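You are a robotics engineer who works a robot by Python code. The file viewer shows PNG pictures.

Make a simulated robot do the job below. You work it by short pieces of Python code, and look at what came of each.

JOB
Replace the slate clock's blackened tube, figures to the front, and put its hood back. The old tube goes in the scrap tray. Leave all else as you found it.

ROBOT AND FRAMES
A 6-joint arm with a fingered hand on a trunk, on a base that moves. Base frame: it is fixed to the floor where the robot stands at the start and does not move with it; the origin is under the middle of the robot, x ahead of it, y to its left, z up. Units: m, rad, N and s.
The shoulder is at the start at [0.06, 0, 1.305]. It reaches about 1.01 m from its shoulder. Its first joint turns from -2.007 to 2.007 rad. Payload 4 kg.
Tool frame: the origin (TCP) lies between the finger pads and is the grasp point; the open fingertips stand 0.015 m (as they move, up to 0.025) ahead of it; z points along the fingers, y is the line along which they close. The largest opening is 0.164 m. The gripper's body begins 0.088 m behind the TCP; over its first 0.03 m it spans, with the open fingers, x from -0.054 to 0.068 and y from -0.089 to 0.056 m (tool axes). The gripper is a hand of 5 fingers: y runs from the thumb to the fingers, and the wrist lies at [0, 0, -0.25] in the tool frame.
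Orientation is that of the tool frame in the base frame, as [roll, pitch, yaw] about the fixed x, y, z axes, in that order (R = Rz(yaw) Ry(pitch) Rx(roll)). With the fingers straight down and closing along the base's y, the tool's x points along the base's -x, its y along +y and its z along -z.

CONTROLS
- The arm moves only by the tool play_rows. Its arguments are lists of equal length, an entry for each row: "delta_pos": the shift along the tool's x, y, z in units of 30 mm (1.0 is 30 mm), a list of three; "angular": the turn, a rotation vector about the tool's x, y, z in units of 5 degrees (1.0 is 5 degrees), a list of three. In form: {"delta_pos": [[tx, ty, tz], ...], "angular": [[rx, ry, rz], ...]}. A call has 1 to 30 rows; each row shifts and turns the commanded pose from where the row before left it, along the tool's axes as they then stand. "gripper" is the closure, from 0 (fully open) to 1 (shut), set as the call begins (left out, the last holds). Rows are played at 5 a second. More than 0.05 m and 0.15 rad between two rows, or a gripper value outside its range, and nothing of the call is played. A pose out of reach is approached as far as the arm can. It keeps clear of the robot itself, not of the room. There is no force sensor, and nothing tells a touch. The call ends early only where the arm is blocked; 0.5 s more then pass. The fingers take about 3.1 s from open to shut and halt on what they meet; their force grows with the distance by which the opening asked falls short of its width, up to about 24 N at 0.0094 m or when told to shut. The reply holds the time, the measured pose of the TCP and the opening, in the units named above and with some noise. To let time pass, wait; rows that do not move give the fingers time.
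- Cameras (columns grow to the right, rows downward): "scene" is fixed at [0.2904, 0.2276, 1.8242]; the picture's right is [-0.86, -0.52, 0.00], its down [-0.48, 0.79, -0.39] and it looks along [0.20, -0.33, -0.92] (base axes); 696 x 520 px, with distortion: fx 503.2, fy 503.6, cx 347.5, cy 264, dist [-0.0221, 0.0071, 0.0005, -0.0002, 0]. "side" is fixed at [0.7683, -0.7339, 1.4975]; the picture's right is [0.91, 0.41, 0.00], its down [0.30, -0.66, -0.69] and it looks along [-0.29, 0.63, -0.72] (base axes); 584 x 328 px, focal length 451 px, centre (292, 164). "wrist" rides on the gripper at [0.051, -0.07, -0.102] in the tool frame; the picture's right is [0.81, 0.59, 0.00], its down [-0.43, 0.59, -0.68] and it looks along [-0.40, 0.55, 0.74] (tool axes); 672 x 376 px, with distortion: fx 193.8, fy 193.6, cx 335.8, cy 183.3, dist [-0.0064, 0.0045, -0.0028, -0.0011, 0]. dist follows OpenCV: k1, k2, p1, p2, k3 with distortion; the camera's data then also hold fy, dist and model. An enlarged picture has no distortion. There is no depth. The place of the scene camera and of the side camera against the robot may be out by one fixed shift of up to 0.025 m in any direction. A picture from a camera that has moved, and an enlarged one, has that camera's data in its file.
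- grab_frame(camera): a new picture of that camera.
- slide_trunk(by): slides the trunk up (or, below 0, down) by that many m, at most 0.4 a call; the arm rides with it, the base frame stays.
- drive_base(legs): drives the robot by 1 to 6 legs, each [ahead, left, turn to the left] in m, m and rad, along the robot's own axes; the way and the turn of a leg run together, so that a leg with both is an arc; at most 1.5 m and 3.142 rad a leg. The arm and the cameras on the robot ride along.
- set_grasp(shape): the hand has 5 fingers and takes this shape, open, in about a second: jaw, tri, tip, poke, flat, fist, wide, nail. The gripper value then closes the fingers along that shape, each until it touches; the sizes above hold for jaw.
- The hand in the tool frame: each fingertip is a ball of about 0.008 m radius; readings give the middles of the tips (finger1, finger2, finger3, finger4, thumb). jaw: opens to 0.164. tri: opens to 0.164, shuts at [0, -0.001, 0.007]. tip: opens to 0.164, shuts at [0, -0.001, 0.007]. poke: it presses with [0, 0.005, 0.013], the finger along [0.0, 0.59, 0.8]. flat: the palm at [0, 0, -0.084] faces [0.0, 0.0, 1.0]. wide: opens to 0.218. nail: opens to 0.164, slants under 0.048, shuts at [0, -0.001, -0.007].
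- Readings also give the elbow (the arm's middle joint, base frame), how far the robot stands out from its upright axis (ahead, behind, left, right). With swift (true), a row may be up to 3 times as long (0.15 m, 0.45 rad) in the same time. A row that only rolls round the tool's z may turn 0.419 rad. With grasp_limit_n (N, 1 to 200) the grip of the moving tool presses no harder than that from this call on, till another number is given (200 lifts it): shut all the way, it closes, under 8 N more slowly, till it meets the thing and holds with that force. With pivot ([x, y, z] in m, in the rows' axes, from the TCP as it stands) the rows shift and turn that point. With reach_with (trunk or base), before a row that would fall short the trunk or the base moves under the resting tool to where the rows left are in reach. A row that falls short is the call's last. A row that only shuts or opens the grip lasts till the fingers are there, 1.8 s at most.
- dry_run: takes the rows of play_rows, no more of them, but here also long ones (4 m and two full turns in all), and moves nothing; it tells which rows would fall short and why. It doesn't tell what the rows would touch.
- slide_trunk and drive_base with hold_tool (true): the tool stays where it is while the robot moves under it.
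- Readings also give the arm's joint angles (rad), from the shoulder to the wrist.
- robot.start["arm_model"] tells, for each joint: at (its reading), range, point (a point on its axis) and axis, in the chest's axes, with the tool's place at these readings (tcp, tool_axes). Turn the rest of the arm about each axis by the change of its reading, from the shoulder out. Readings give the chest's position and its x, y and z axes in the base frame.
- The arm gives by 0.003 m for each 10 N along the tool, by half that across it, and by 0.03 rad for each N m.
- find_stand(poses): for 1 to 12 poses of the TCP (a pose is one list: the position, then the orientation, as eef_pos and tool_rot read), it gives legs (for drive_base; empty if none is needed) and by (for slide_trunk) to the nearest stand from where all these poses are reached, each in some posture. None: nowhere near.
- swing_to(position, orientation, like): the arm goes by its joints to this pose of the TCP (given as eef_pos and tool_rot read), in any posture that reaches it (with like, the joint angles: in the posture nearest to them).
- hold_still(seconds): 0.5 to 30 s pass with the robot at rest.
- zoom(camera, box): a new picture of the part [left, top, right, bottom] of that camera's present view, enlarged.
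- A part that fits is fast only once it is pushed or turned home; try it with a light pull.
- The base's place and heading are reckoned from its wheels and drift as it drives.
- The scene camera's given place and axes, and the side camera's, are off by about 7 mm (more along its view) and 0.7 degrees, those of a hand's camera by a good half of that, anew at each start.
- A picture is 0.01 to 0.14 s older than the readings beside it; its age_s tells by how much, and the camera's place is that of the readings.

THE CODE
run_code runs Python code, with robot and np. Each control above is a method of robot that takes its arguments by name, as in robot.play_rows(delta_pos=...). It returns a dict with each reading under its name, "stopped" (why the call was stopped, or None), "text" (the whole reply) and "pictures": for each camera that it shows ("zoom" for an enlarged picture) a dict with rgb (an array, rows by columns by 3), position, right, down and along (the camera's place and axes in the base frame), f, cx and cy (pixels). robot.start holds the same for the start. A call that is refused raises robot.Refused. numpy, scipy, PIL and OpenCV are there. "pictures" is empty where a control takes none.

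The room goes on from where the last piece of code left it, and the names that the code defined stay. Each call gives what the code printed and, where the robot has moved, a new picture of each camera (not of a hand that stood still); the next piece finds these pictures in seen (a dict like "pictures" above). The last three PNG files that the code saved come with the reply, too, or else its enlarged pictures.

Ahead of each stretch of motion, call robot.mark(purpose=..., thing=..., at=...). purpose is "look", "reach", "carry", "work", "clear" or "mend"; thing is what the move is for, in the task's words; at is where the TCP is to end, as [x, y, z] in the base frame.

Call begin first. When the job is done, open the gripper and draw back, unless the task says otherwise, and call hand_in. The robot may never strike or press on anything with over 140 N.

Request:
begin()

```text
The code runs in /workdir/runs/start0.
t: 0.0
eef_pos: [0.2813, -0.3906, 1.062]
tool_rot: [3.141, -0.001, -3.14]
finger_gap: 0.1638
shape: jaw
fingertips: [[0.0849, -0.028, 0.0067], [0.0522, 0.0735, 0.0072], [-0.0528, 0.073, 0.0067], [-0.0844, -0.0292, 0.0064], [0.0008, -0.0897, 0.0073]]
joint angles: [1.058, 0.405, 0.0, 2.094, 0.0, 0.642, -2.628]
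elbow: [0.1473, -0.1536, 1.6119]
trunk travel left (down, up): [-0.833, 0.157]
robot x, y, heading: [0.0004, 0.0013, 0.0]
stands out: [0.377, 0.308, 0.308, 0.49]
chest position: [0.0017, -0.0011, 1.3046]
chest axes: [[1.0, 0.0, -0.0005], [0.0, 1.0, 0.0006], [0.0005, -0.0006, 1.0]]
at 0 s; pictures: scene, wrist, side
```

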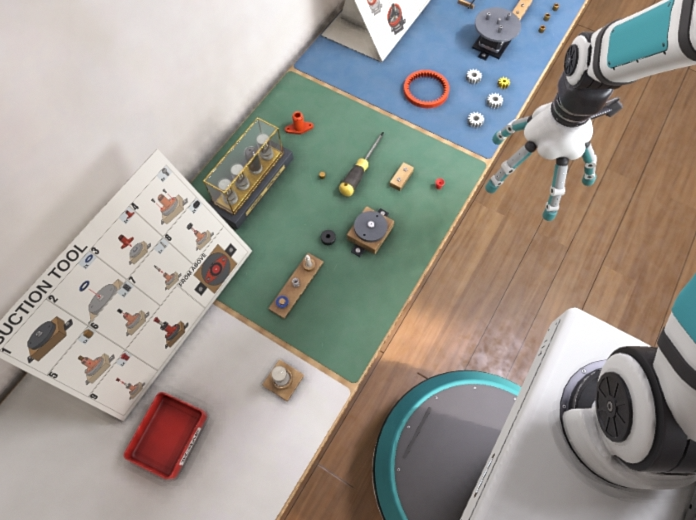

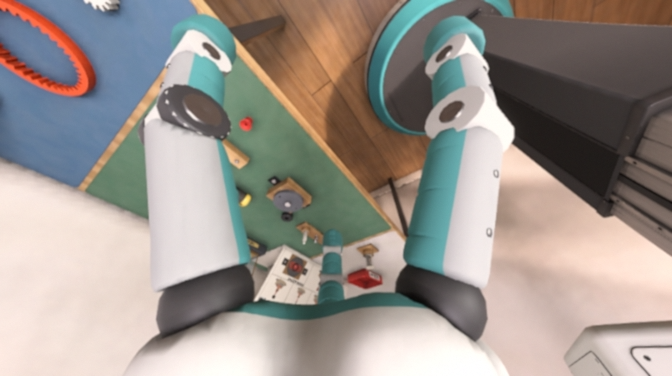

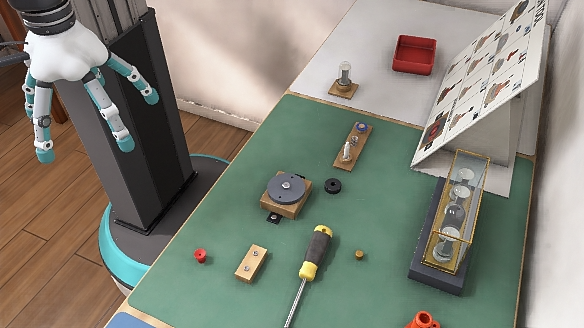

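```python
import pprint
s=robot.start
print(s.keys())
pprint.pprint(s['arm_model'])
for k,v in s['pictures'].items():
    print(k,{a:b for a,b in v.items() if a!='rgb'})
from PIL import Image
z1=robot.zoom(camera='scene',box=[190,105,310,235])
z2=robot.zoom(camera='side',box=[395,140,515,305])
z3=robot.zoom(camera='side',box=[315,50,375,110])
for i,z in enumerate([z1,z2,z3]):
    p=z['pictures']['zoom']; print(p['rgb'].shape,{a:b for a,b in p.items() if a!='rgb'})
```

```text
dict_keys(['stopped', 'text', 't', 'eef_pos', 'tool_rot', 'finger_gap', 'shape', 'fingertips', 'joint angles', 'elbow', 'trunk travel left (down, up)', 'robot x, y, heading', 'stands out', 'chest position', 'chest axes', 'pictures', 'arm_model'])
{'at': [1.05697, 0.40561, 0.0, 2.09405, -0.00017, 0.64211, -2.62777],
 'axis': [[0.0005, -0.0006, -1.0],
          [0.8709, 0.4914, 0.0001],
          [0.0, 0.0, 0.0],
          [0.8709, 0.4914, 0.0001],
          [0.2946, -0.5219, -0.8005],
          [0.8708, 0.4916, 0.0],
          [0.0003, -0.0005, -1.0]],
 'point': [[0.0594, 0.0007, -0.0996],
           [0.0594, 0.0008, 0.0004],
           [0.0798, -0.0355, 0.0976],
           [0.1452, -0.1514, 0.3093],
           [0.1986, -0.2461, 0.2291],
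           [0.2796, -0.3896, 0.009],
           [0.2797, -0.3896, -0.061]],
 'range': [[-1.95477, 1.95477],
           [-0.31416, 2.70526],
           [0.0, 0.0],
           [0.03491, 2.56563],
           [-2.86234, 2.86234],
           [-1.41372, 1.41372],
           [-3.00197, 3.00197]],
 'slides': [False, False, False, False, False, False, False],
 'tcp': [0.2797, -0.3897, -0.241],
 'tool_axes': [[-1.0, 0.0, -0.0003],
               [0.0, 1.0, -0.0005],
               [0.0003, -0.0005, -1.0]]}
scene {'position': array([0.2904, 0.2276, 1.8242]), 'right': array([-0.8562, -0.5167,  0.    ]), 'down': array([-0.4761,  0.789 , -0.3884]), 'along': array([ 0.2007, -0.3325, -0.9215]), 'f': 503.2, 'cx': 347.5, 'cy': 264.0, 'fy': 503.6, 'dist': array([-0.0221,  0.0071,  0.0005, -0.0002,  0.    ]), 'model': 'radial', 'age_s': 0.115}
wrist {'position': array([ 0.2291, -0.4624,  1.165 ]), 'right': array([-8.088e-01,  5.881e-01,  1.000e-04]), 'down': array([0.4327, 0.5952, 0.6772]), 'along': array([ 0.3982,  0.5478, -0.7358]), 'f': 193.8, 'cx': 335.8, 'cy': 183.3, 'fy': 193.6, 'dist': array([-0.0064,  0.0045, -0.0028, -0.0011,  0.    ]), 'model': 'radial', 'age_s': 0.041}
side {'position': array([ 0.7683, -0.7339,  1.4975]), 'right': array([0.91  , 0.4145, 0.    ]), 'down': array([ 0.2987, -0.6559, -0.6933]), 'along': array([-0.2874,  0.6309, -0.7207]), 'f': 450.6, 'cx': 292.0, 'cy': 164.0, 'age_s': 0.124}
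(517, 696, 3) {'position': array([0.2904, 0.2276, 1.8242]), 'right': array([-0.8562, -0.5167,  0.    ]), 'down': array([-0.4761,  0.789 , -0.3884]), 'along': array([ 0.2007, -0.3325, -0.9215]), 'f': 1991.3, 'cx': 735.1, 'cy': 631.6, 'age_s': 0.115}
(328, 584, 3) {'position': array([ 0.7683, -0.7339,  1.4975]), 'right': array([0.91  , 0.4145, 0.    ]), 'down': array([ 0.2987, -0.6559, -0.6933]), 'along': array([-0.2874,  0.6309, -0.7207]), 'f': 895.7, 'cx': 3.5, 'cy': 47.7, 'age_s': 0.124}
(328, 584, 3) {'position': array([ 0.7683, -0.7339,  1.4975]), 'right': array([0.91  , 0.4145, 0.    ]), 'down': array([ 0.2987, -0.6559, -0.6933]), 'along': array([-0.2874,  0.6309, -0.7207]), 'f': 2463.2, 'cx': 2.3, 'cy': 623.2, 'age_s': 0.124}
at 0 s; pictures: 002_zoom.png, 003_zoom.png, 004_zoom.png
```

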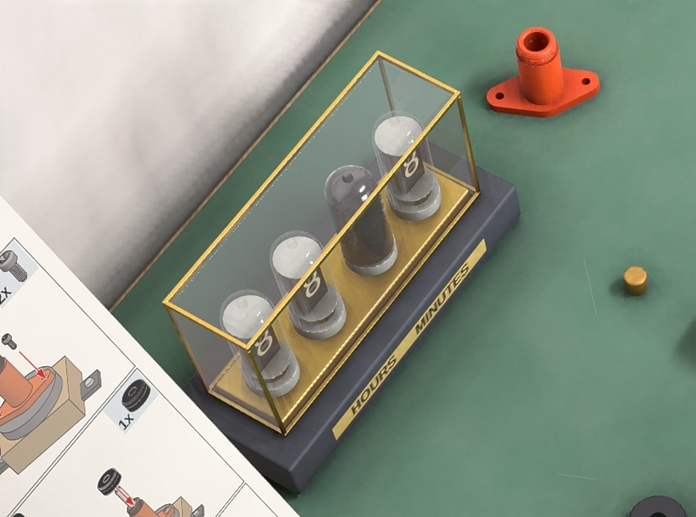

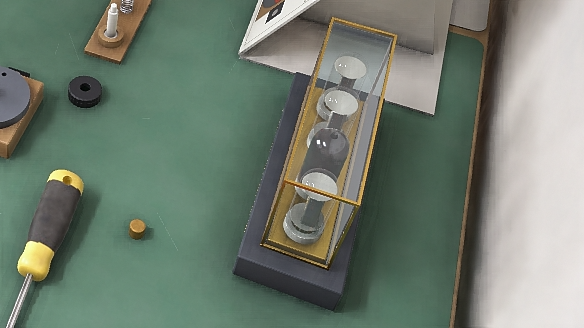

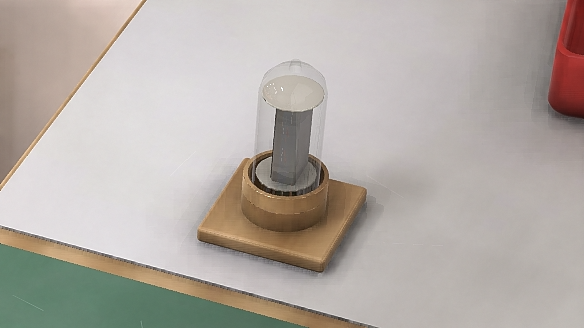

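```python
Z={}
def zz(name,cam,box):
    Z[name]=robot.zoom(camera=cam,box=box)['pictures']['zoom']; return Z[name]
Z['clock_sc']=z1['pictures']['zoom'];Z['clock_sd']=z2['pictures']['zoom'];Z['spare_sd']=z3['pictures']['zoom']
zz('spare_sc','scene',[240,345,330,412])
zz('tray_sc','scene',[105,380,245,485])
zz('clock_sc2','scene',[200,115,300,190])
```

```text
at 0 s; pictures: 005_zoom.png, 006_zoom.png, 007_zoom.png
```

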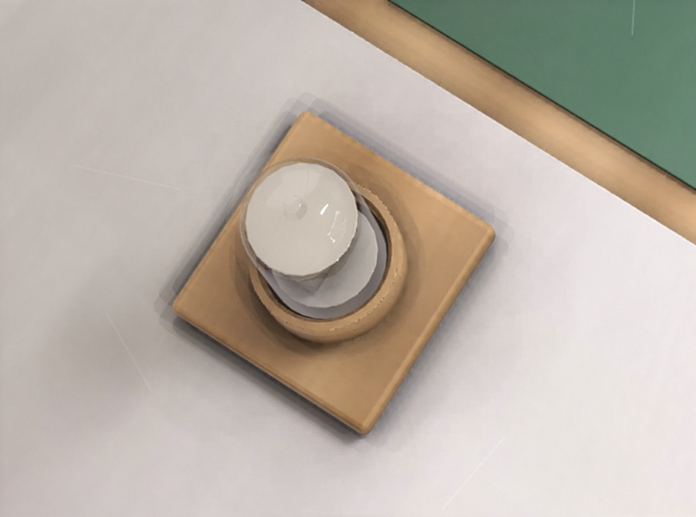

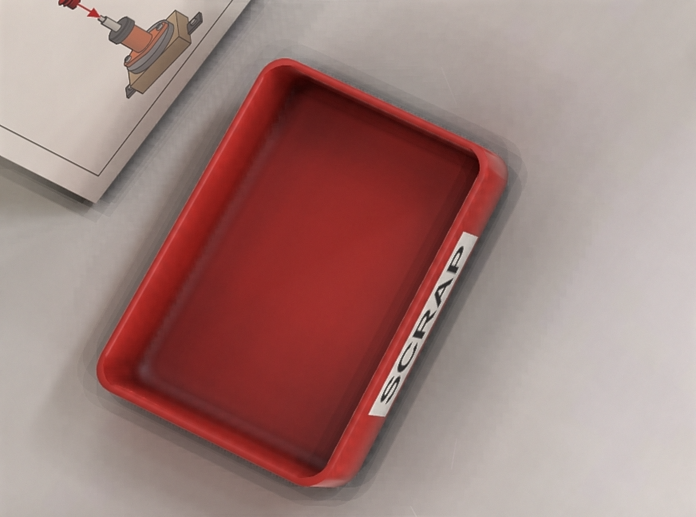

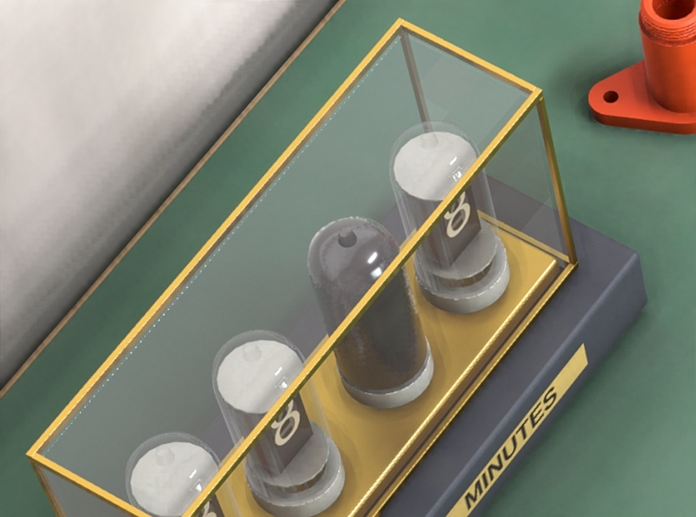

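```python
import cv2
from scipy.spatial.transform import Rotation as Rot
np.set_printoptions(precision=4,suppress=True,linewidth=150)
def ray(c,u,v):
    if 'dist' in c and c.get('dist') is not None:
        K=np.array([[c['f'],0,c['cx']],[0,c.get('fy',c['f']),c['cy']],[0,0,1]])
        x,y=cv2.undistortPoints(np.array([[[u,v]]],float),K,np.array(c['dist'],float))[0,0]
    else: x,y=(u-c['cx'])/c['f'],(v-c['cy'])/c['f']
    d=x*np.array(c['right'])+y*np.array(c['down'])+np.array(c['along'])
    return np.array(c['position'],float),d/np.linalg.norm(d)
def proj(c,P):
    P=np.atleast_2d(P)-np.array(c['position'])
    q=np.stack([P@c['right'],P@c['down'],P@c['along']],1)
    if 'dist' in c and c.get('dist') is not None:
        K=np.array([[c['f'],0,c['cx']],[0,c.get('fy',c['f']),c['cy']],[0,0,1]])
        return cv2.projectPoints(q,np.zeros(3),np.zeros(3),K,np.array(c['dist'],float))[0][:,0]
    return np.stack([q[:,0]/q[:,2]*c['f']+c['cx'],q[:,1]/q[:,2]*c['f']+c['cy']],1)
def tri(*obs):
    A=np.zeros((3,3));b=np.zeros(3);rs=[]
    for c,u,v in obs:
        o,d=ray(c,u,v);M=np.eye(3)-np.outer(d,d);A+=M;b+=M@o;rs.append((o,M))
    P=np.linalg.solve(A,b)
    return P,[round(float(np.linalg.norm(M@(P-o))),4) for o,M in rs]
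def onz(c,u,v,z):
    o,d=ray(c,u,v);return o+d*(z-o[2])/d[2]
a,b=Z['clock_sc'],Z['clock_sd']
for n,p,q in [('back min',(379,52),(360,205)),('front min',(459,93),(284,181)),('front hr',(247,347),(333,18)),('back hr',(164,302),(397,36)),
   ('bot front min',(479,193),(262,244)),('slate top front min',(517,184),(238,257)),('slate bot front min',(521,213),(234,273)),('brass',(636,276),(137,226)),('disc4',(399,134),(319,186)),('disc2',(296,255),(341,102)),('disc1',(246,317),(350,67))]:
    print(n,*tri((a,*p),(b,*q)))
a,b=Z['spare_sc'],Z['spare_sd']
for n,p,q in [('disc',(301,219),(294,93)),('tip',(295,207),(296,64)),('c1',(495,232),(198,232)),('c2',(306,112),(323,264)),('c3',(173,307),(366,190))]:
    print(n,*tri((a,*p),(b,*q)))
zz('tray_sd','side',[375,20,455,90])
zz('hand_sd','side',[0,40,200,180])
zz('hand_sc','scene',[470,100,630,230])
```

```text
back min [ 0.8429 -0.2872  0.9368] [0.0108, 0.0108]
front min [ 0.7883 -0.2871  0.9357] [0.0095, 0.0095]
front hr [ 0.7898 -0.0966  0.9393] [0.0094, 0.0094]
back hr [ 0.8441 -0.0966  0.9388] [0.0101, 0.0101]
bot front min [ 0.7888 -0.2857  0.8447] [0.0109, 0.0109]
slate top front min [ 0.774  -0.3039  0.8419] [0.0106, 0.0106]
slate bot front min [ 0.7746 -0.3025  0.8141] [0.0115, 0.0115]
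brass [ 0.6866 -0.2962  0.8214] [0.0101, 0.0101]
disc4 [ 0.8152 -0.2611  0.9112] [0.01, 0.01]
disc2 [ 0.8162 -0.1666  0.9123] [0.0093, 0.0093]
disc1 [ 0.8164 -0.1215  0.9117] [0.0093, 0.0093]
disc [0.4986 0.146  0.8817] [0.0081, 0.0081]
tip [0.4983 0.1457 0.8966] [0.0081, 0.0081]
c1 [0.4681 0.1174 0.8169] [0.0088, 0.0088]
c2 [0.5276 0.1168 0.818 ] [0.009, 0.009]
c3 [0.528  0.176  0.8188] [0.0086, 0.0086]
at 0 s; pictures: 008_zoom.png, 009_zoom.png, 010_zoom.png
```

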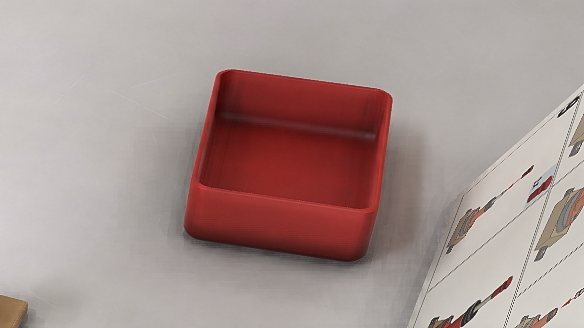

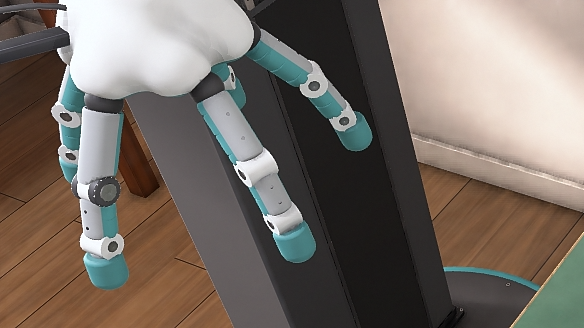

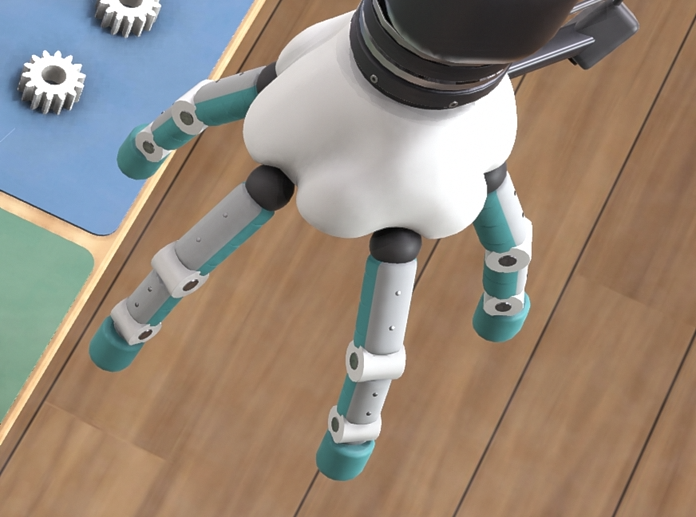

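```python
zz('w0a','wrist',[220,100,400,305])
zz('w0b','wrist',[260,210,400,305])
zz('w0c','wrist',[150,0,450,170])
for k in ['w0a','w0b','w0c']: print({a:b for a,b in Z[k].items() if a!='rgb'})
```

```text
{'position': array([ 0.2291, -0.4624,  1.165 ]), 'right': array([-0.8088,  0.5881,  0.0001]), 'down': array([0.4327, 0.5952, 0.6772]), 'along': array([ 0.3982,  0.5478, -0.7358]), 'f': 355.0, 'cx': 383.0, 'cy': 152.4, 'age_s': 0.041}
{'position': array([ 0.2291, -0.4624,  1.165 ]), 'right': array([-0.8088,  0.5881,  0.0001]), 'down': array([0.4327, 0.5952, 0.6772]), 'along': array([ 0.3982,  0.5478, -0.7358]), 'f': 761.0, 'cx': 358.1, 'cy': -105.2, 'age_s': 0.041}
{'position': array([ 0.2291, -0.4624,  1.165 ]), 'right': array([-0.8088,  0.5881,  0.0001]), 'down': array([0.4327, 0.5952, 0.6772]), 'along': array([ 0.3982,  0.5478, -0.7358]), 'f': 431.6, 'cx': 414.9, 'cy': 406.1, 'age_s': 0.041}
at 0 s; pictures: 011_zoom.png, 012_zoom.png, 013_zoom.png
```

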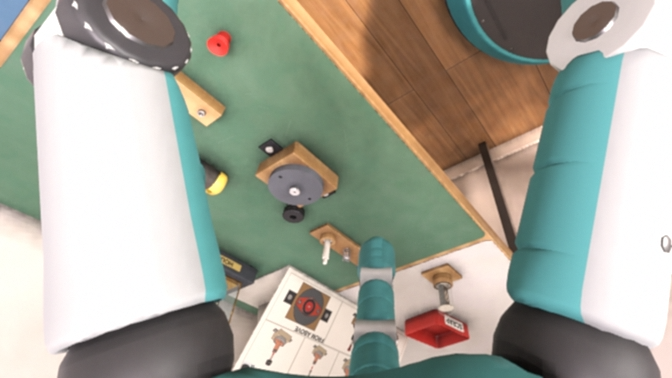

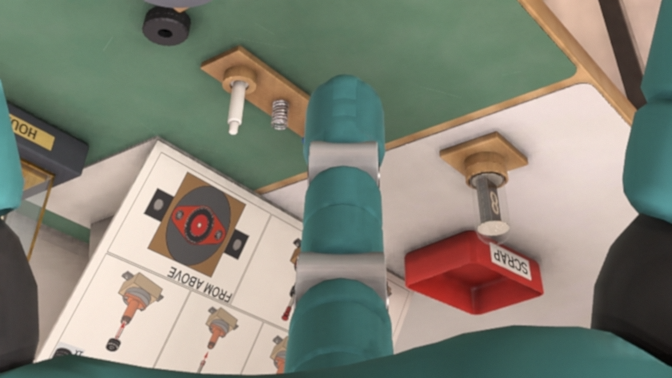

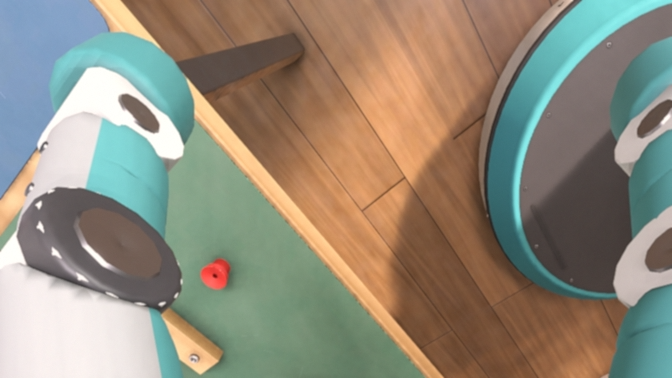

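```python
zz('mid_sc','scene',[260,150,470,325])
zz('mid_sd','side',[170,110,400,300])
zz('board_sd','side',[380,0,584,210])
```

```text
at 0 s; pictures: 014_zoom.png, 015_zoom.png, 016_zoom.png
```

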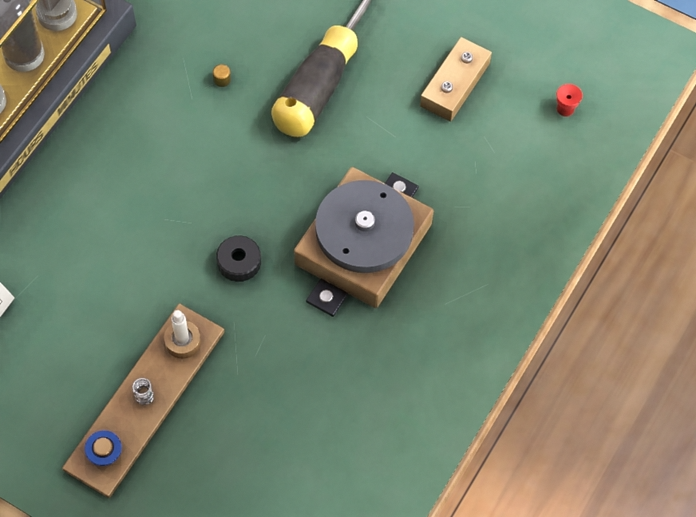

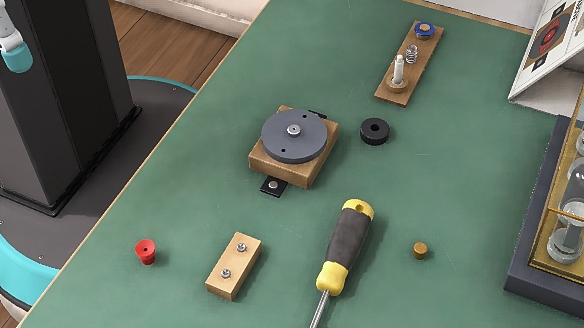

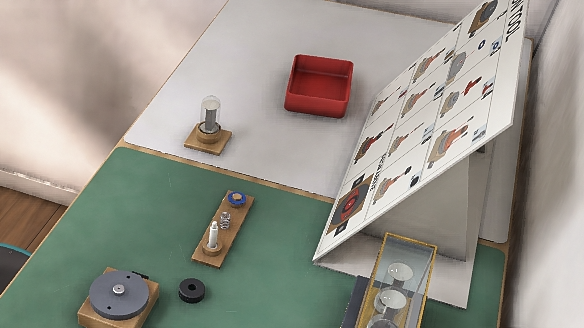

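```python
from scipy.optimize import least_squares
def Rm(rpy): return Rot.from_euler('xyz',rpy).as_matrix()
st=robot.start
R0=Rm(st['tool_rot']);P0=np.array(st['eef_pos'])
tips0=P0+np.array(st['fingertips'])@R0.T
print(tips0)
Z['sc0']=st['pictures']['scene'];Z['sd0']=st['pictures']['side'];Z['w0']=st['pictures']['wrist']
camof={}
for k,v in Z.items():
    camof[k]='scene' if abs(v['position'][2]-1.8242)<1e-3 else 'side' if abs(v['position'][2]-1.4975)<1e-3 else 'wrist'
OBS={
'hBM':[('clock_sc',379,52),('clock_sd',360,205)],
'hFM':[('clock_sc',459,93),('clock_sd',284,181)],
'hFH':[('clock_sc',247,347),('clock_sd',333,18)],
'hBH':[('clock_sc',164,302),('clock_sd',397,36)],
'hbFM':[('clock_sc',479,193),('clock_sd',262,244)],
'disc4':[('clock_sc',399,134),('clock_sd',319,186)],
'disc2':[('clock_sc',296,255),('clock_sd',341,102)],
'disc1':[('clock_sc',246,317),('clock_sd',350,67)],
'sdisc':[('spare_sc',301,219),('spare_sd',294,93),('w0b',493,228)],
'c1':[('spare_sc',495,232),('spare_sd',198,232),('w0b',496,133)],
'c2':[('spare_sc',306,112),('spare_sd',323,264),('w0b',440,153)],
'brass':[('mid_sc',221.5,72),('mid_sd',420,248)],
'redtop':[('mid_sc',569.5,96.5),('mid_sd',145,248.5),('w0c',214.5,277)],
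'scr1':[('mid_sc',447,87),('mid_sd',242,247),('w0c',194.5,358)],
'scr2':[('mid_sc',467,57),('mid_sd',226,273)],
'hub':[('mid_sc',365,218.5),('mid_sd',293.5,129),('w0a',294.5,191.5)],
'tab':[('mid_sc',399.5,186.5),('mid_sd',273,184.5),('w0a',269.5,149.5)],
'blk':[('mid_sc',238.5,255),('mid_sd',374.5,127.5),('w0b',165,33)],
'pin':[('mid_sc',178,314),('mid_sd',399.5,56),('w0b',233,132)],
'blue':[('mid_sc',103,446),('mid_sd',425,27)],
'boardBR':[('sc0',253,252),('board_sd',313,261),('w0b',158,139)],
'boardTR':[('sc0',158,150),('board_sd',513,123)],
}
KN=[(tips0[3],'hand_sc',138,153),(tips0[2],'hand_sc',113,348),(tips0[1],'hand_sc',343,458),(tips0[0],'hand_sc',499,319),
    (tips0[2],'hand_sd',296,245),(tips0[1],'hand_sd',356,134),(tips0[3],'hand_sd',107,271)]
for P,k,u,v in KN: print(k,(u,v),proj(Z[k],P))
def adj(c,cam,x):
    # x: 21 params
    c=dict(c)
    if cam in('scene','side'):
        i=0 if cam=='scene' else 6
        dR=Rot.from_rotvec(x[i+3:i+6]).as_matrix()
        c['position']=np.array(c['position'])+x[i:i+3]+x[18:21]
    else:
        B=np.stack([c['right'],c['down'],c['along']],1)
        dR=Rot.from_rotvec(B@x[15:18]).as_matrix()
        c['position']=np.array(c['position'])+B@x[12:15]
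    for k in('right','down','along'): c[k]=dR@np.array(c[k])
    return c
sig=np.array([.005]*3+[.008]*3+[.005]*3+[.008]*3+[.003]*3+[.005]*3+[.012]*3)
def BA(OBS,KN,verbose=True):
    names=list(OBS)
    p0=np.concatenate([np.zeros(21)]+[tri(*[(Z[k],u,v) for k,u,v in OBS[n]])[0] for n in names])
    def res(p):
        x=p[:21];C={}
        def g(k):
            if k not in C: C[k]=adj(Z[k],camof[k],x)
            return C[k]
        r=[x/sig]
        for i,n in enumerate(names):
            for k,u,v in OBS[n]: r.append((proj(g(k),p[21+3*i:24+3*i])[0]-[u,v])/1.2)
        for P,k,u,v in KN: r.append((proj(g(k),P)[0]-[u,v])/3)
        return np.concatenate(r)
    s=least_squares(res,p0,loss='soft_l1',x_scale=0.01)
    pts={n:s.x[21+3*i:24+3*i] for i,n in enumerate(names)}
    if verbose:
        print('x',s.x[:21],'cost',s.cost)
        for n in names: print(n,pts[n],[np.round(proj(adj(Z[k],camof[k],s.x[:21]),pts[n])[0]-[u,v],1).tolist() for k,u,v in OBS[n]])
        for P,k,u,v in KN: print(k,proj(adj(Z[k],camof[k],s.x[:21]),P)[0]-[u,v])
    return s.x[:21],pts
X,PT=BA(OBS,KN)
```

```text
[[ 0.1964 -0.4187  1.0554]
 [ 0.229  -0.3172  1.0549]
 [ 0.334  -0.3175  1.0553]
 [ 0.3657 -0.4197  1.0555]
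 [ 0.2806 -0.4803  1.0546]]
hand_sc (138, 153) [[115.0757 127.9004]]
hand_sc (113, 348) [[ 84.1373 315.627 ]]
hand_sc (343, 458) [[299.3252 421.3815]]
hand_sc (499, 319) [[452.8398 286.301 ]]
hand_sd (296, 245) [[351.2846 146.6097]]
hand_sd (356, 134) [[228.4458 107.7451]]
hand_sd (107, 271) [[290.0641 257.2621]]
x [ 0.0015 -0.004  -0.0003 -0.0038 -0.0116  0.001   0.      0.005   0.0005 -0.0027  0.0197 -0.0018  0.0066  0.0145  0.0007 -0.0099  0.0085  0.0007
  0.0116  0.0026  0.0014] cost 172.0025814124809
hBM [ 0.8514 -0.2885  0.9524] [[-0.8, -0.2], [-1.4, 0.2]]
hFM [ 0.7978 -0.2884  0.952 ] [[-0.0, -0.0], [-0.0, 0.0]]
hFH [ 0.7997 -0.1     0.9534] [[0.1, 0.0], [0.1, -0.0]]
hBH [ 0.8533 -0.1001  0.9525] [[-0.0, -0.0], [-0.0, 0.0]]
hbFM [ 0.7975 -0.2871  0.8634] [[-0.3, -0.1], [-0.5, 0.1]]
disc4 [ 0.8243 -0.2628  0.9276] [[0.1, 0.0], [0.2, -0.0]]
disc2 [ 0.8258 -0.1693  0.9277] [[0.7, 0.2], [1.5, -0.2]]
disc1 [ 0.8261 -0.1247  0.9266] [[0.7, 0.2], [1.6, -0.2]]
sdisc [0.512  0.1395 0.8992] [[-0.2, -0.1], [-0.4, -0.5], [-0.4, -1.0]]
c1 [0.4819 0.1108 0.8363] [[-0.0, -0.1], [0.1, 0.5], [1.3, 0.7]]
c2 [0.5403 0.1102 0.8366] [[0.1, 0.2], [-0.0, 0.2], [-0.6, 0.7]]
brass [ 0.6972 -0.297   0.8418] [[0.1, 0.0], [0.2, -0.0]]
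redtop [ 0.4525 -0.411   0.8506] [[-0.0, -0.4], [0.2, -0.1], [0.3, -0.2]]
scr1 [ 0.5377 -0.3709  0.8487] [[-0.2, 0.2], [-0.6, 0.3], [-0.1, 0.4]]
scr2 [ 0.5375 -0.4027  0.8493] [[-0.2, -0.0], [-0.3, -0.0]]
hub [ 0.5288 -0.2285  0.8717] [[0.2, 0.1], [0.2, 0.2], [-0.1, 0.3]]
tab [ 0.5283 -0.2818  0.8377] [[0.1, 0.1], [0.1, 0.0], [-0.1, 0.1]]
blk [ 0.6004 -0.1676  0.8439] [[0.1, -0.2], [0.3, -0.1], [0.1, -0.1]]
pin [ 0.5992 -0.09    0.8867] [[0.0, 0.0], [0.1, -0.1], [-0.0, -0.1]]
blue [0.6002 0.0093 0.8517] [[-0.1, -0.0], [-0.1, 0.0]]
boardBR [ 0.7256 -0.0553  0.8351] [[-1.0, -0.8], [-0.3, -0.0], [0.2, -0.1]]
boardTR [ 0.878  -0.0568  1.0926] [[-1.7, -0.6], [-0.6, 0.2]]
hand_sc [14.7189  7.2552]
hand_sc [10.6055  0.9023]
hand_sc [-1.6869 -3.3754]
hand_sc [-4.5996 -0.8582]
hand_sd [ 47.5542 -82.3107]
hand_sd [-133.6295   -8.1256]
hand_sd [174.8978   3.2311]
at 0 s; pictures: none, as the robot has not moved
```

```python
KN=[(tips0[3],'hand_sc',138,153),(tips0[2],'hand_sc',113,348),(tips0[1],'hand_sc',343,458),(tips0[0],'hand_sc',499,319),
    (tips0[3],'hand_sd',296,245),(tips0[2],'hand_sd',356,134),(tips0[4],'hand_sd',107,271)]
X,PT=BA(OBS,KN)
def CC(k): return adj(Z[k],camof[k],X)
from PIL import ImageDraw
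ims=[]
for k in ['hand_sc','hand_sd']:
    im=Image.fromarray(Z[k]['rgb']).copy();d=ImageDraw.Draw(im);c=CC(k)
    for P in tips0:
        u,v=proj(c,P)[0];r=0.008*c['f']/np.linalg.norm(P-c['position'])
        d.ellipse([u-r,v-r,u+r,v+r],outline=(255,0,0))
    im.save(k+'.png')
```

```text
x [ 0.0032 -0.0075 -0.0051 -0.0061 -0.017   0.0016 -0.0025  0.0039  0.0022 -0.0022  0.0082 -0.0015  0.0037  0.0005  0.0011 -0.0039  0.0041  0.001
  0.0029 -0.0072 -0.0135] cost 17.03094421327824
hBM [ 0.8462 -0.3005  0.9418] [[-0.7, -0.2], [-1.2, 0.2]]
hFM [ 0.7929 -0.3005  0.9411] [[0.2, 0.1], [0.3, -0.1]]
hFH [ 0.7945 -0.1129  0.9426] [[0.1, 0.0], [0.1, -0.0]]
hBH [ 0.8478 -0.1129  0.9421] [[-0.1, -0.1], [-0.2, 0.1]]
hbFM [ 0.7933 -0.2993  0.8529] [[-0.4, -0.1], [-0.6, 0.1]]
disc4 [ 0.8194 -0.2749  0.917 ] [[0.2, 0.1], [0.3, -0.1]]
disc2 [ 0.8207 -0.1819  0.9172] [[0.7, 0.2], [1.4, -0.2]]
disc1 [ 0.821  -0.1375  0.9162] [[0.6, 0.2], [1.4, -0.2]]
sdisc [0.5088 0.1247 0.8862] [[-0.0, -0.0], [0.0, -0.6], [-0.3, -1.2]]
c1 [0.4794 0.096  0.8233] [[-0.1, -0.1], [-0.0, 0.3], [0.7, 0.4]]
c2 [0.5375 0.0955 0.8241] [[0.0, 0.2], [-0.3, 0.3], [-0.8, 1.1]]
brass [ 0.6937 -0.3095  0.8306] [[0.2, 0.0], [0.2, -0.0]]
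redtop [ 0.4506 -0.4235  0.8375] [[-0.0, -0.4], [0.3, -0.2], [0.3, -0.3]]
scr1 [ 0.5353 -0.3834  0.8364] [[-0.2, -0.0], [-0.4, 0.2], [0.1, 0.2]]
scr2 [ 0.5351 -0.4151  0.8369] [[-0.1, -0.0], [-0.1, -0.0]]
hub [ 0.5261 -0.2414  0.8593] [[0.3, 0.1], [0.4, -0.2], [-0.3, -0.1]]
tab [ 0.5258 -0.2946  0.8253] [[0.1, 0.1], [0.2, -0.2], [-0.3, -0.1]]
blk [ 0.5974 -0.1809  0.8319] [[0.1, -0.1], [0.4, -0.1], [0.1, -0.1]]
pin [ 0.5958 -0.1035  0.8746] [[0.1, -0.0], [0.3, -0.2], [0.0, -0.1]]
blue [ 0.597  -0.0048  0.8396] [[-0.1, -0.0], [-0.2, 0.0]]
boardBR [ 0.7221 -0.0693  0.823 ] [[-1.0, -0.8], [-0.5, 0.9], [0.4, 0.3]]
boardTR [ 0.871  -0.0693  1.0819] [[-1.7, -0.6], [-0.6, 0.2]]
hand_sc [7.0642 3.5437]
hand_sc [1.9768 1.0366]
hand_sc [-4.6556 -1.1112]
hand_sc [-3.5921 -1.9149]
hand_sd [-2.3789 -0.8532]
hand_sd [-1.3348  0.1514]
hand_sd [ 2.5697 -0.9862]
at 0 s; pictures: hand_sc.png, hand_sd.png
```

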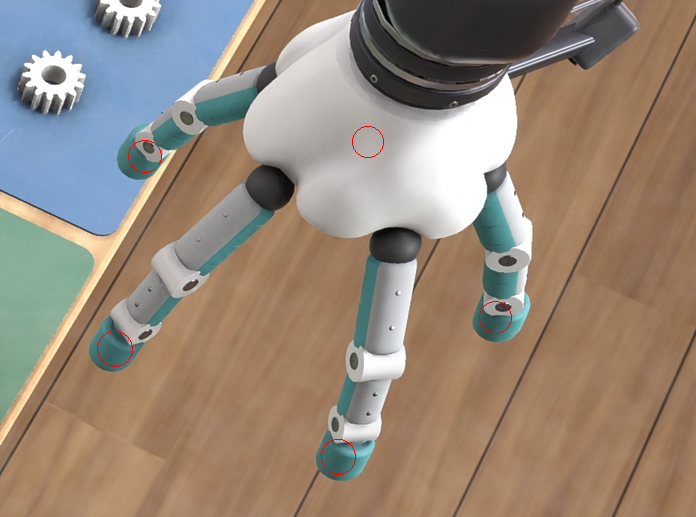

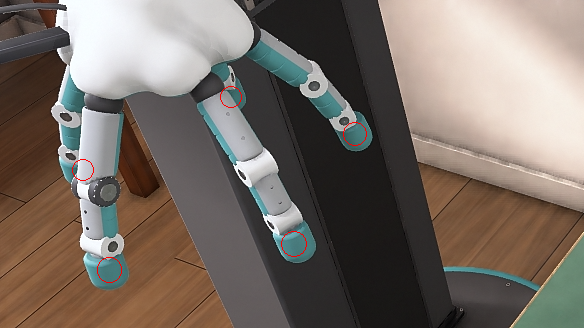

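```python
a,b=CC('tray_sc'),CC('tray_sd')
for n,p,q in [('back -y',(272,60),(374,211)),('front -y',(484,148),(193,183)),('front +y',(318,484),(221,70)),('back +y',(98,378),(391,92))]:
    print(n,*tri((a,*p),(b,*q)))
c=CC('sc0')
for n,p in [('front edge',(358,384)),('front edge2',(492,160)),('back edge',(290,68)),('back edge',(185,186)),('boardBL',(123,420)),('redthing',(299,126))]: print(n,onz(c,*p,0.82))
print('leg',onz(CC('w0c'),297,45,0),'leg2',onz(CC('w0a'),483,145,0))
c=CC('clock_sc2')
for n,p in [('tip3',(347,236)),('tip4',(430,140)),('tip2',(254,350))]: print(n,onz(c,*p,0.93))
DOWN=[np.pi,0,np.pi/2]
poses=[[0.82,-0.21,0.92]+DOWN,[0.82,-0.21,1.05]+DOWN,[0.82,-0.228,0.89]+DOWN,[0.68,-0.19,0.88]+DOWN,[0.51,0.125,0.87]+DOWN,[0.62,0.33,0.87]+DOWN,[0.62,0.33,1.0]+DOWN]
print(robot.find_stand(poses=poses))
```

```text
back -y [0.6887 0.2667 0.8531] [0.0007, 0.0007]
front -y [0.5965 0.2499 0.8565] [0.0018, 0.0018]
front +y [0.5778 0.3743 0.8528] [0.0007, 0.0007]
back +y [0.6708 0.3888 0.8525] [0.0004, 0.0004]
front edge [0.3811 0.0559 0.82  ]
front edge2 [ 0.3768 -0.5531  0.82  ]
back edge [ 0.9454 -0.5485  0.82  ]
back edge [ 0.9541 -0.1258  0.82  ]
boardBL [0.7286 0.3455 0.82  ]
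redthing [ 0.8218 -0.4039  0.82  ]
leg [ 0.4559 -0.5517  0.    ] leg2 [0.4755 0.6414 0.    ]
tip3 [ 0.8196 -0.2309  0.93  ]
tip4 [ 0.8185 -0.2739  0.93  ]
tip2 [ 0.8193 -0.1821  0.93  ]
{'stopped': None, 'text': 'legs: [[0.225, 0.0, 0.0]]\nby: 0.0', 'legs': [[0.225, 0.0, 0.0]], 'by': 0.0, 'pictures': {}}
at 0 s; pictures: scene, wrist, side
```

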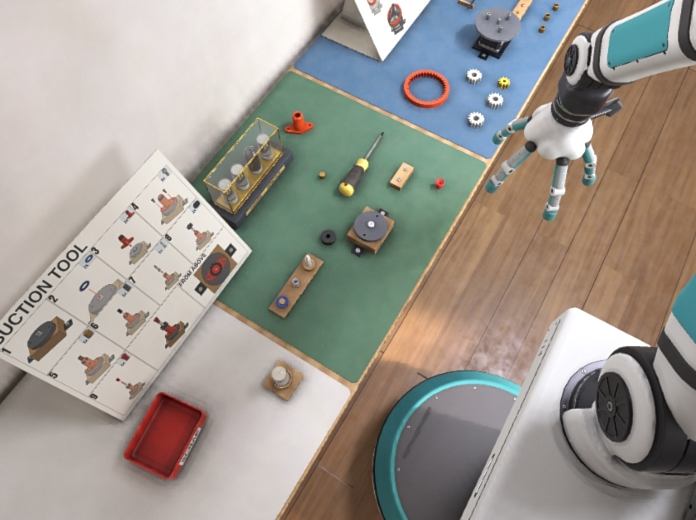

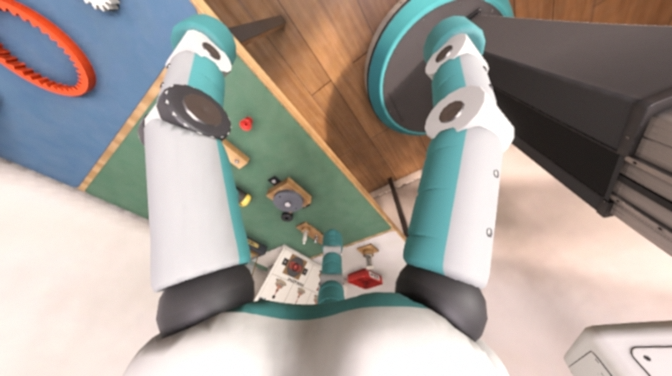

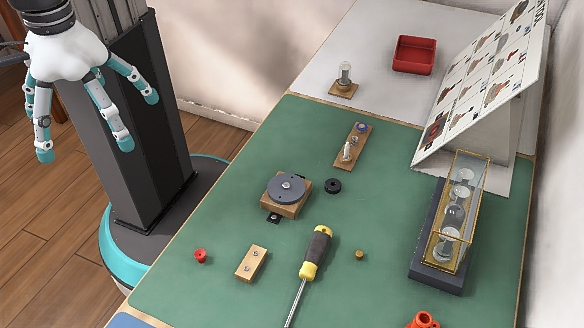

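```python
am=robot.start['arm_model']
AT=np.array(am['at']);AX=np.array(am['axis']);PO=np.array(am['point']);RG=np.array(am['range'])
def fk(q):
    R=np.eye(3);t=np.zeros(3);pts=[]
    for i in range(7):
        pts.append(R@PO[i]+t)
        if i==2: continue
        Ri=Rot.from_rotvec(AX[i]/np.linalg.norm(AX[i])*(q[i]-AT[i])).as_matrix()
        t=R@(PO[i]-Ri@PO[i])+t;R=R@Ri
    return R@np.array(am['tcp'])+t,R@np.array(am['tool_axes']).T,pts
def ik(P,R,chest,q0):
    idx=[0,1,3,4,5,6]
    def f(x):
        q=np.zeros(7);q[idx]=x;p,r,_=fk(q)
        return np.r_[p+chest-P,0.3*Rot.from_matrix(r@R.T).as_rotvec()]
    s=least_squares(f,np.clip(np.array(q0)[idx],RG[idx,0]+1e-3,RG[idx,1]-1e-3),bounds=(RG[idx,0],RG[idx,1]))
    q=np.zeros(7);q[idx]=s.x;return q,np.linalg.norm(s.fun)
for dx in (0.14,0.18,0.225):
    print(dx)
    for p in poses:
        q,e=ik(np.array(p[:3]),Rm(p[3:]),np.array([dx,0,1.305]),[0.3,0.8,0,1.2,0,1,0]);print(p[:3],q,round(e,4))
c=CC('sd0');c2=CC('sc0')
print('chest corner',tri((c2,572,308),(CC('w0'),583,328)))
for z in (0.2,0.25,0.3): print('column foot',z,onz(c,146,236,z),onz(c,196,176,z),onz(c,113,220,z))
```

```text
0.14
[0.82, -0.21, 0.92] [ 0.3274  1.1314  0.      1.2006  0.0006  0.8103 -0.3279] 0.0
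[0.82, -0.21, 1.05] [ 0.3274  0.8956  0.      1.2746  0.0006  0.9721 -0.3279] 0.0
[0.82, -0.228, 0.89] [ 0.3531  1.2117  0.      1.1288  0.0006  0.8018 -0.3537] 0.0
[0.68, -0.19, 0.88] [ 0.3778  0.9502  0.      1.7515  0.0009  0.4406 -0.3787] 0.0
[0.51, 0.125, 0.87] [-0.3806  0.8025  0.      2.3022  0.0194  0.0371  0.3611] 0.0
[0.62, 0.33, 0.87] [-0.6643  0.9987  0.      1.6768  0.0018  0.4662  0.6625] 0.0
[0.62, 0.33, 1.0] [-0.6641  0.7066  0.      1.7855  0.0013  0.6495  0.6629] 0.0
0.18
[0.82, -0.21, 0.92] [ 0.3482  1.0406  0.      1.389   0.0006  0.7127 -0.3488] 0.0
[0.82, -0.21, 1.05] [ 0.3483  0.7963  0.      1.4566  0.0006  0.8893 -0.3488] 0.0
[0.82, -0.228, 0.89] [ 0.3753  1.1191  0.      1.3246  0.0006  0.6985 -0.3759] 0.0
[0.68, -0.19, 0.88] [ 0.4086  0.9005  0.      1.8795  0.001   0.3623 -0.4096] 0.0
[0.51, 0.125, 0.87] [-0.4305  0.7913  0.      2.3983 -0.0151 -0.0478  0.4454] 0.0
[0.62, 0.33, 0.87] [-0.7133  0.9547  0.      1.7881  0.002   0.3988  0.7113] 0.0
[0.62, 0.33, 1.0] [-0.7131  0.6491  0.      1.897   0.0014  0.5955  0.7117] 0.0
0.225
[0.82, -0.21, 0.92] [ 0.3749  0.9551  0.      1.5714  0.0007  0.6158 -0.3756] 0.0
[0.82, -0.21, 1.05] [ 0.375   0.6975  0.      1.6359  0.0006  0.8089 -0.3755] 0.0
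[0.82, -0.228, 0.89] [ 0.4036  1.0343  0.      1.511   0.0007  0.597  -0.4043] 0.0
[0.68, -0.19, 0.88] [ 0.4493  0.8532  0.      2.012   0.0012  0.2771 -0.4505] 0.0
[0.51, 0.125, 0.87] [-0.5035  0.7915  0.      2.4972 -0.005  -0.147   0.5082] 0.0
[0.62, 0.33, 0.87] [-0.7759  0.9132  0.      1.9003  0.0024  0.3281  0.7735] 0.0
[0.62, 0.33, 1.0] [-0.7757  0.5906  0.      2.0107  0.0015  0.5402  0.7742] 0.0
chest corner (array([ 0.1596, -0.1395,  1.1276]), [0.0102, 0.0102])
column foot 0.2 [-0.0713 -0.1301  0.2   ] [-0.0671  0.1784  0.2   ] [-0.2212 -0.1221  0.2   ]
column foot 0.25 [-0.0386 -0.1537  0.25  ] [-0.0346  0.1428  0.25  ] [-0.1827 -0.146   0.25  ]
column foot 0.3 [-0.006  -0.1773  0.3   ] [-0.0021  0.1072  0.3   ] [-0.1442 -0.1699  0.3   ]
at 0 s; pictures: none, as the robot has not moved
```

```python
for p in poses:
    q,e=ik(np.array(p[:3]),Rm(p[3:]),np.array([0.13,-0.13,1.305]),[0.3,0.8,0,1.2,0,1,0]);print(p[:3],q,round(e,4))
LOG=[]
def show(r):
    global cur
    cur=r;LOG.append(r)
    print('t',r['t'],'stopped',r['stopped'],'pos',r['eef_pos'],'rot',r['tool_rot'],'gap',r['finger_gap'])
    print(' tips',r['fingertips']);print(' q',r['joint angles'],'base',r['robot x, y, heading'],'chest',r['chest position'])
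robot.mark(purpose='reach',thing="the clock's hood",at=[0.82,-0.21,0.92])
r=robot.drive_base(legs=[[0.13,-0.13,0]]);show(r)
r=robot.set_grasp(shape='tri');show(r)
```

```text
[0.82, -0.21, 0.92] [ 0.1273  1.0819  0.      1.3024  0.0008  0.7578 -0.1281] 0.0
[0.82, -0.21, 1.05] [ 0.1275  0.8422  0.      1.3726  0.0007  0.9274 -0.128 ] 0.0
[0.82, -0.228, 0.89] [ 0.1553  1.152   0.      1.254   0.0008  0.7361 -0.156 ] 0.0
[0.68, -0.19, 0.88] [ 0.1232  0.9186  0.      1.8313  0.0014  0.3922 -0.1246] 0.0
[0.51, 0.125, 0.87] [-0.6706  0.8513  0.      2.091   0.0039  0.1993  0.6666] 0.0
[0.62, 0.33, 0.87] [-0.8177  1.1752  0.      1.2706  0.0013  0.6957  0.8166] 0.0
[0.62, 0.33, 1.0] [-0.8175  0.9107  0.      1.391   0.0011  0.8398  0.8166] 0.0
t 1.9 stopped None pos [0.4165, -0.5224, 1.0631] rot [3.139, -0.003, -3.139] gap 0.1638
 tips [[0.0849, -0.028, 0.0067], [0.0522, 0.0735, 0.0072], [-0.0528, 0.073, 0.0067], [-0.0844, -0.0292, 0.0064], [0.0008, -0.0897, 0.0073]]
 q [1.058, 0.407, 0.0, 2.093, 0.0, 0.644, -2.628] base [0.1366, -0.1285, -0.002] chest [0.1362, -0.133, 1.305]
t 2.8 stopped None pos [0.4162, -0.5221, 1.0636] rot [3.139, -0.003, -3.139] gap 0.1638
 tips [[0.1111, -0.0365, -0.0095], [0.0522, 0.0735, 0.0072], [-0.0528, 0.073, 0.0067], [-0.1111, -0.0365, -0.0088], [0.0008, -0.0897, 0.0073]]
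 q [1.058, 0.405, 0.0, 2.094, 0.0, 0.644, -2.628] base [0.1366, -0.1285, -0.002] chest [0.1358, -0.1326, 1.305]
at 3 s; pictures: scene, wrist, side
```

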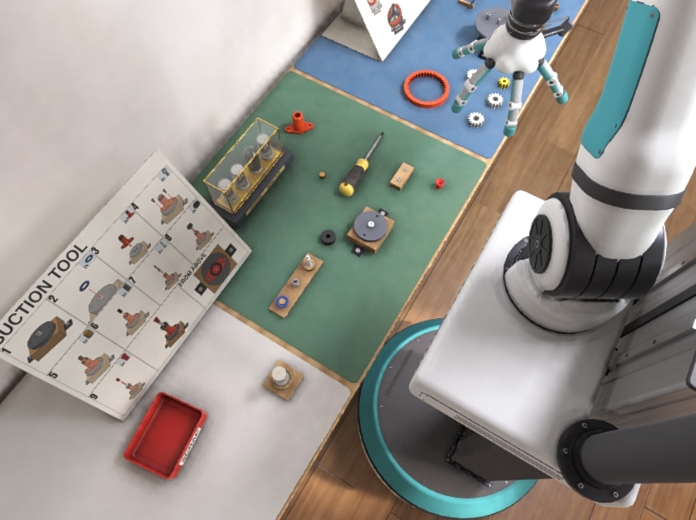

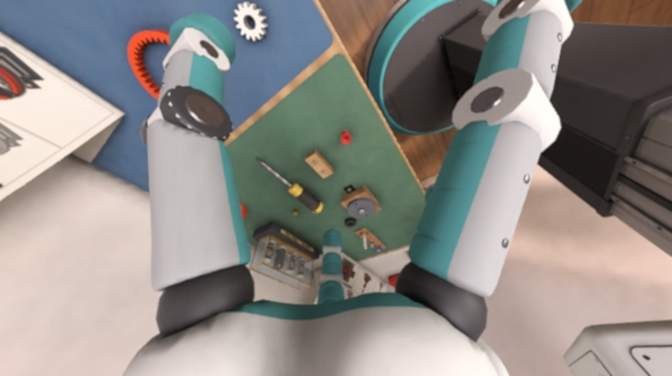

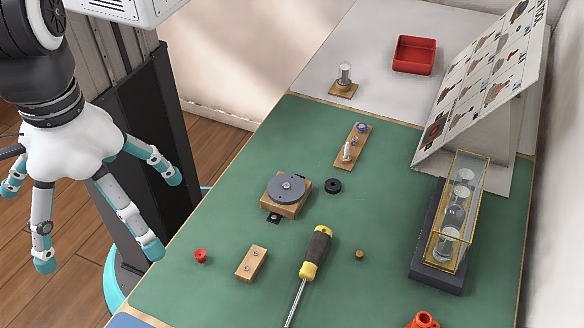

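```python
def zz(name,cam,box):
    Z[name]=robot.zoom(camera=cam,box=box)['pictures']['zoom'];camof[name]=cam; return Z[name]
S1=cur
zz('w1a','wrist',[235,120,405,215])
zz('w1b','wrist',[235,195,405,300])
zz('h1_sd','side',[0,130,220,285])
print(Z['w1a']['position'],Z['w1a']['right'],Z['w1a']['along'])
```

```text
[ 0.3639 -0.5933  1.164 ] [-0.8089  0.588   0.001 ] [ 0.3986  0.5496 -0.7342]
at 3 s; pictures: 022_zoom.png, 023_zoom.png, 024_zoom.png
```

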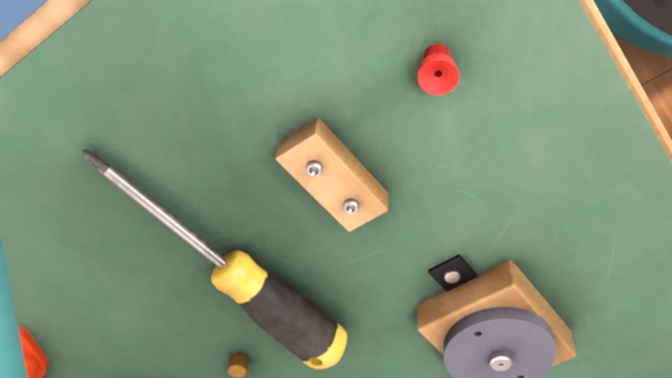

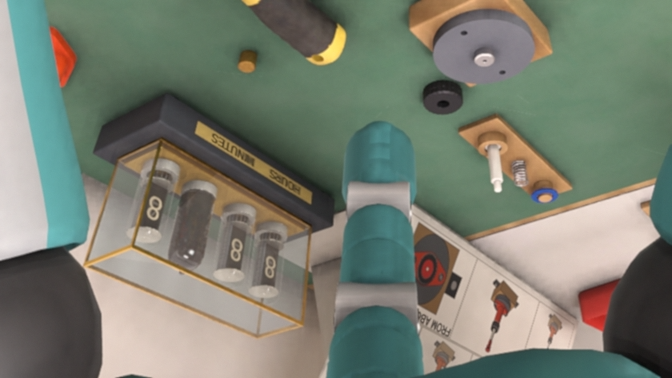

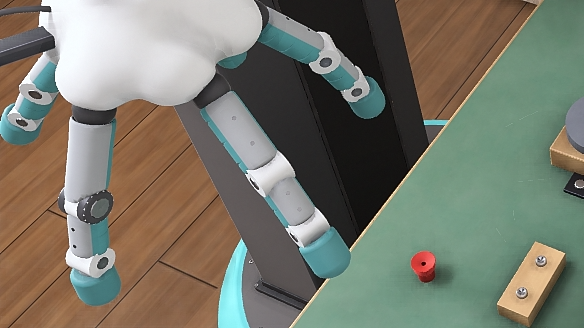

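```python
zz('h1_sc','scene',[440,30,590,145])
zz('spare_sd6','side',[296,52,393,106])
```

```text
at 3 s; pictures: 025_zoom.png, 026_zoom.png
```

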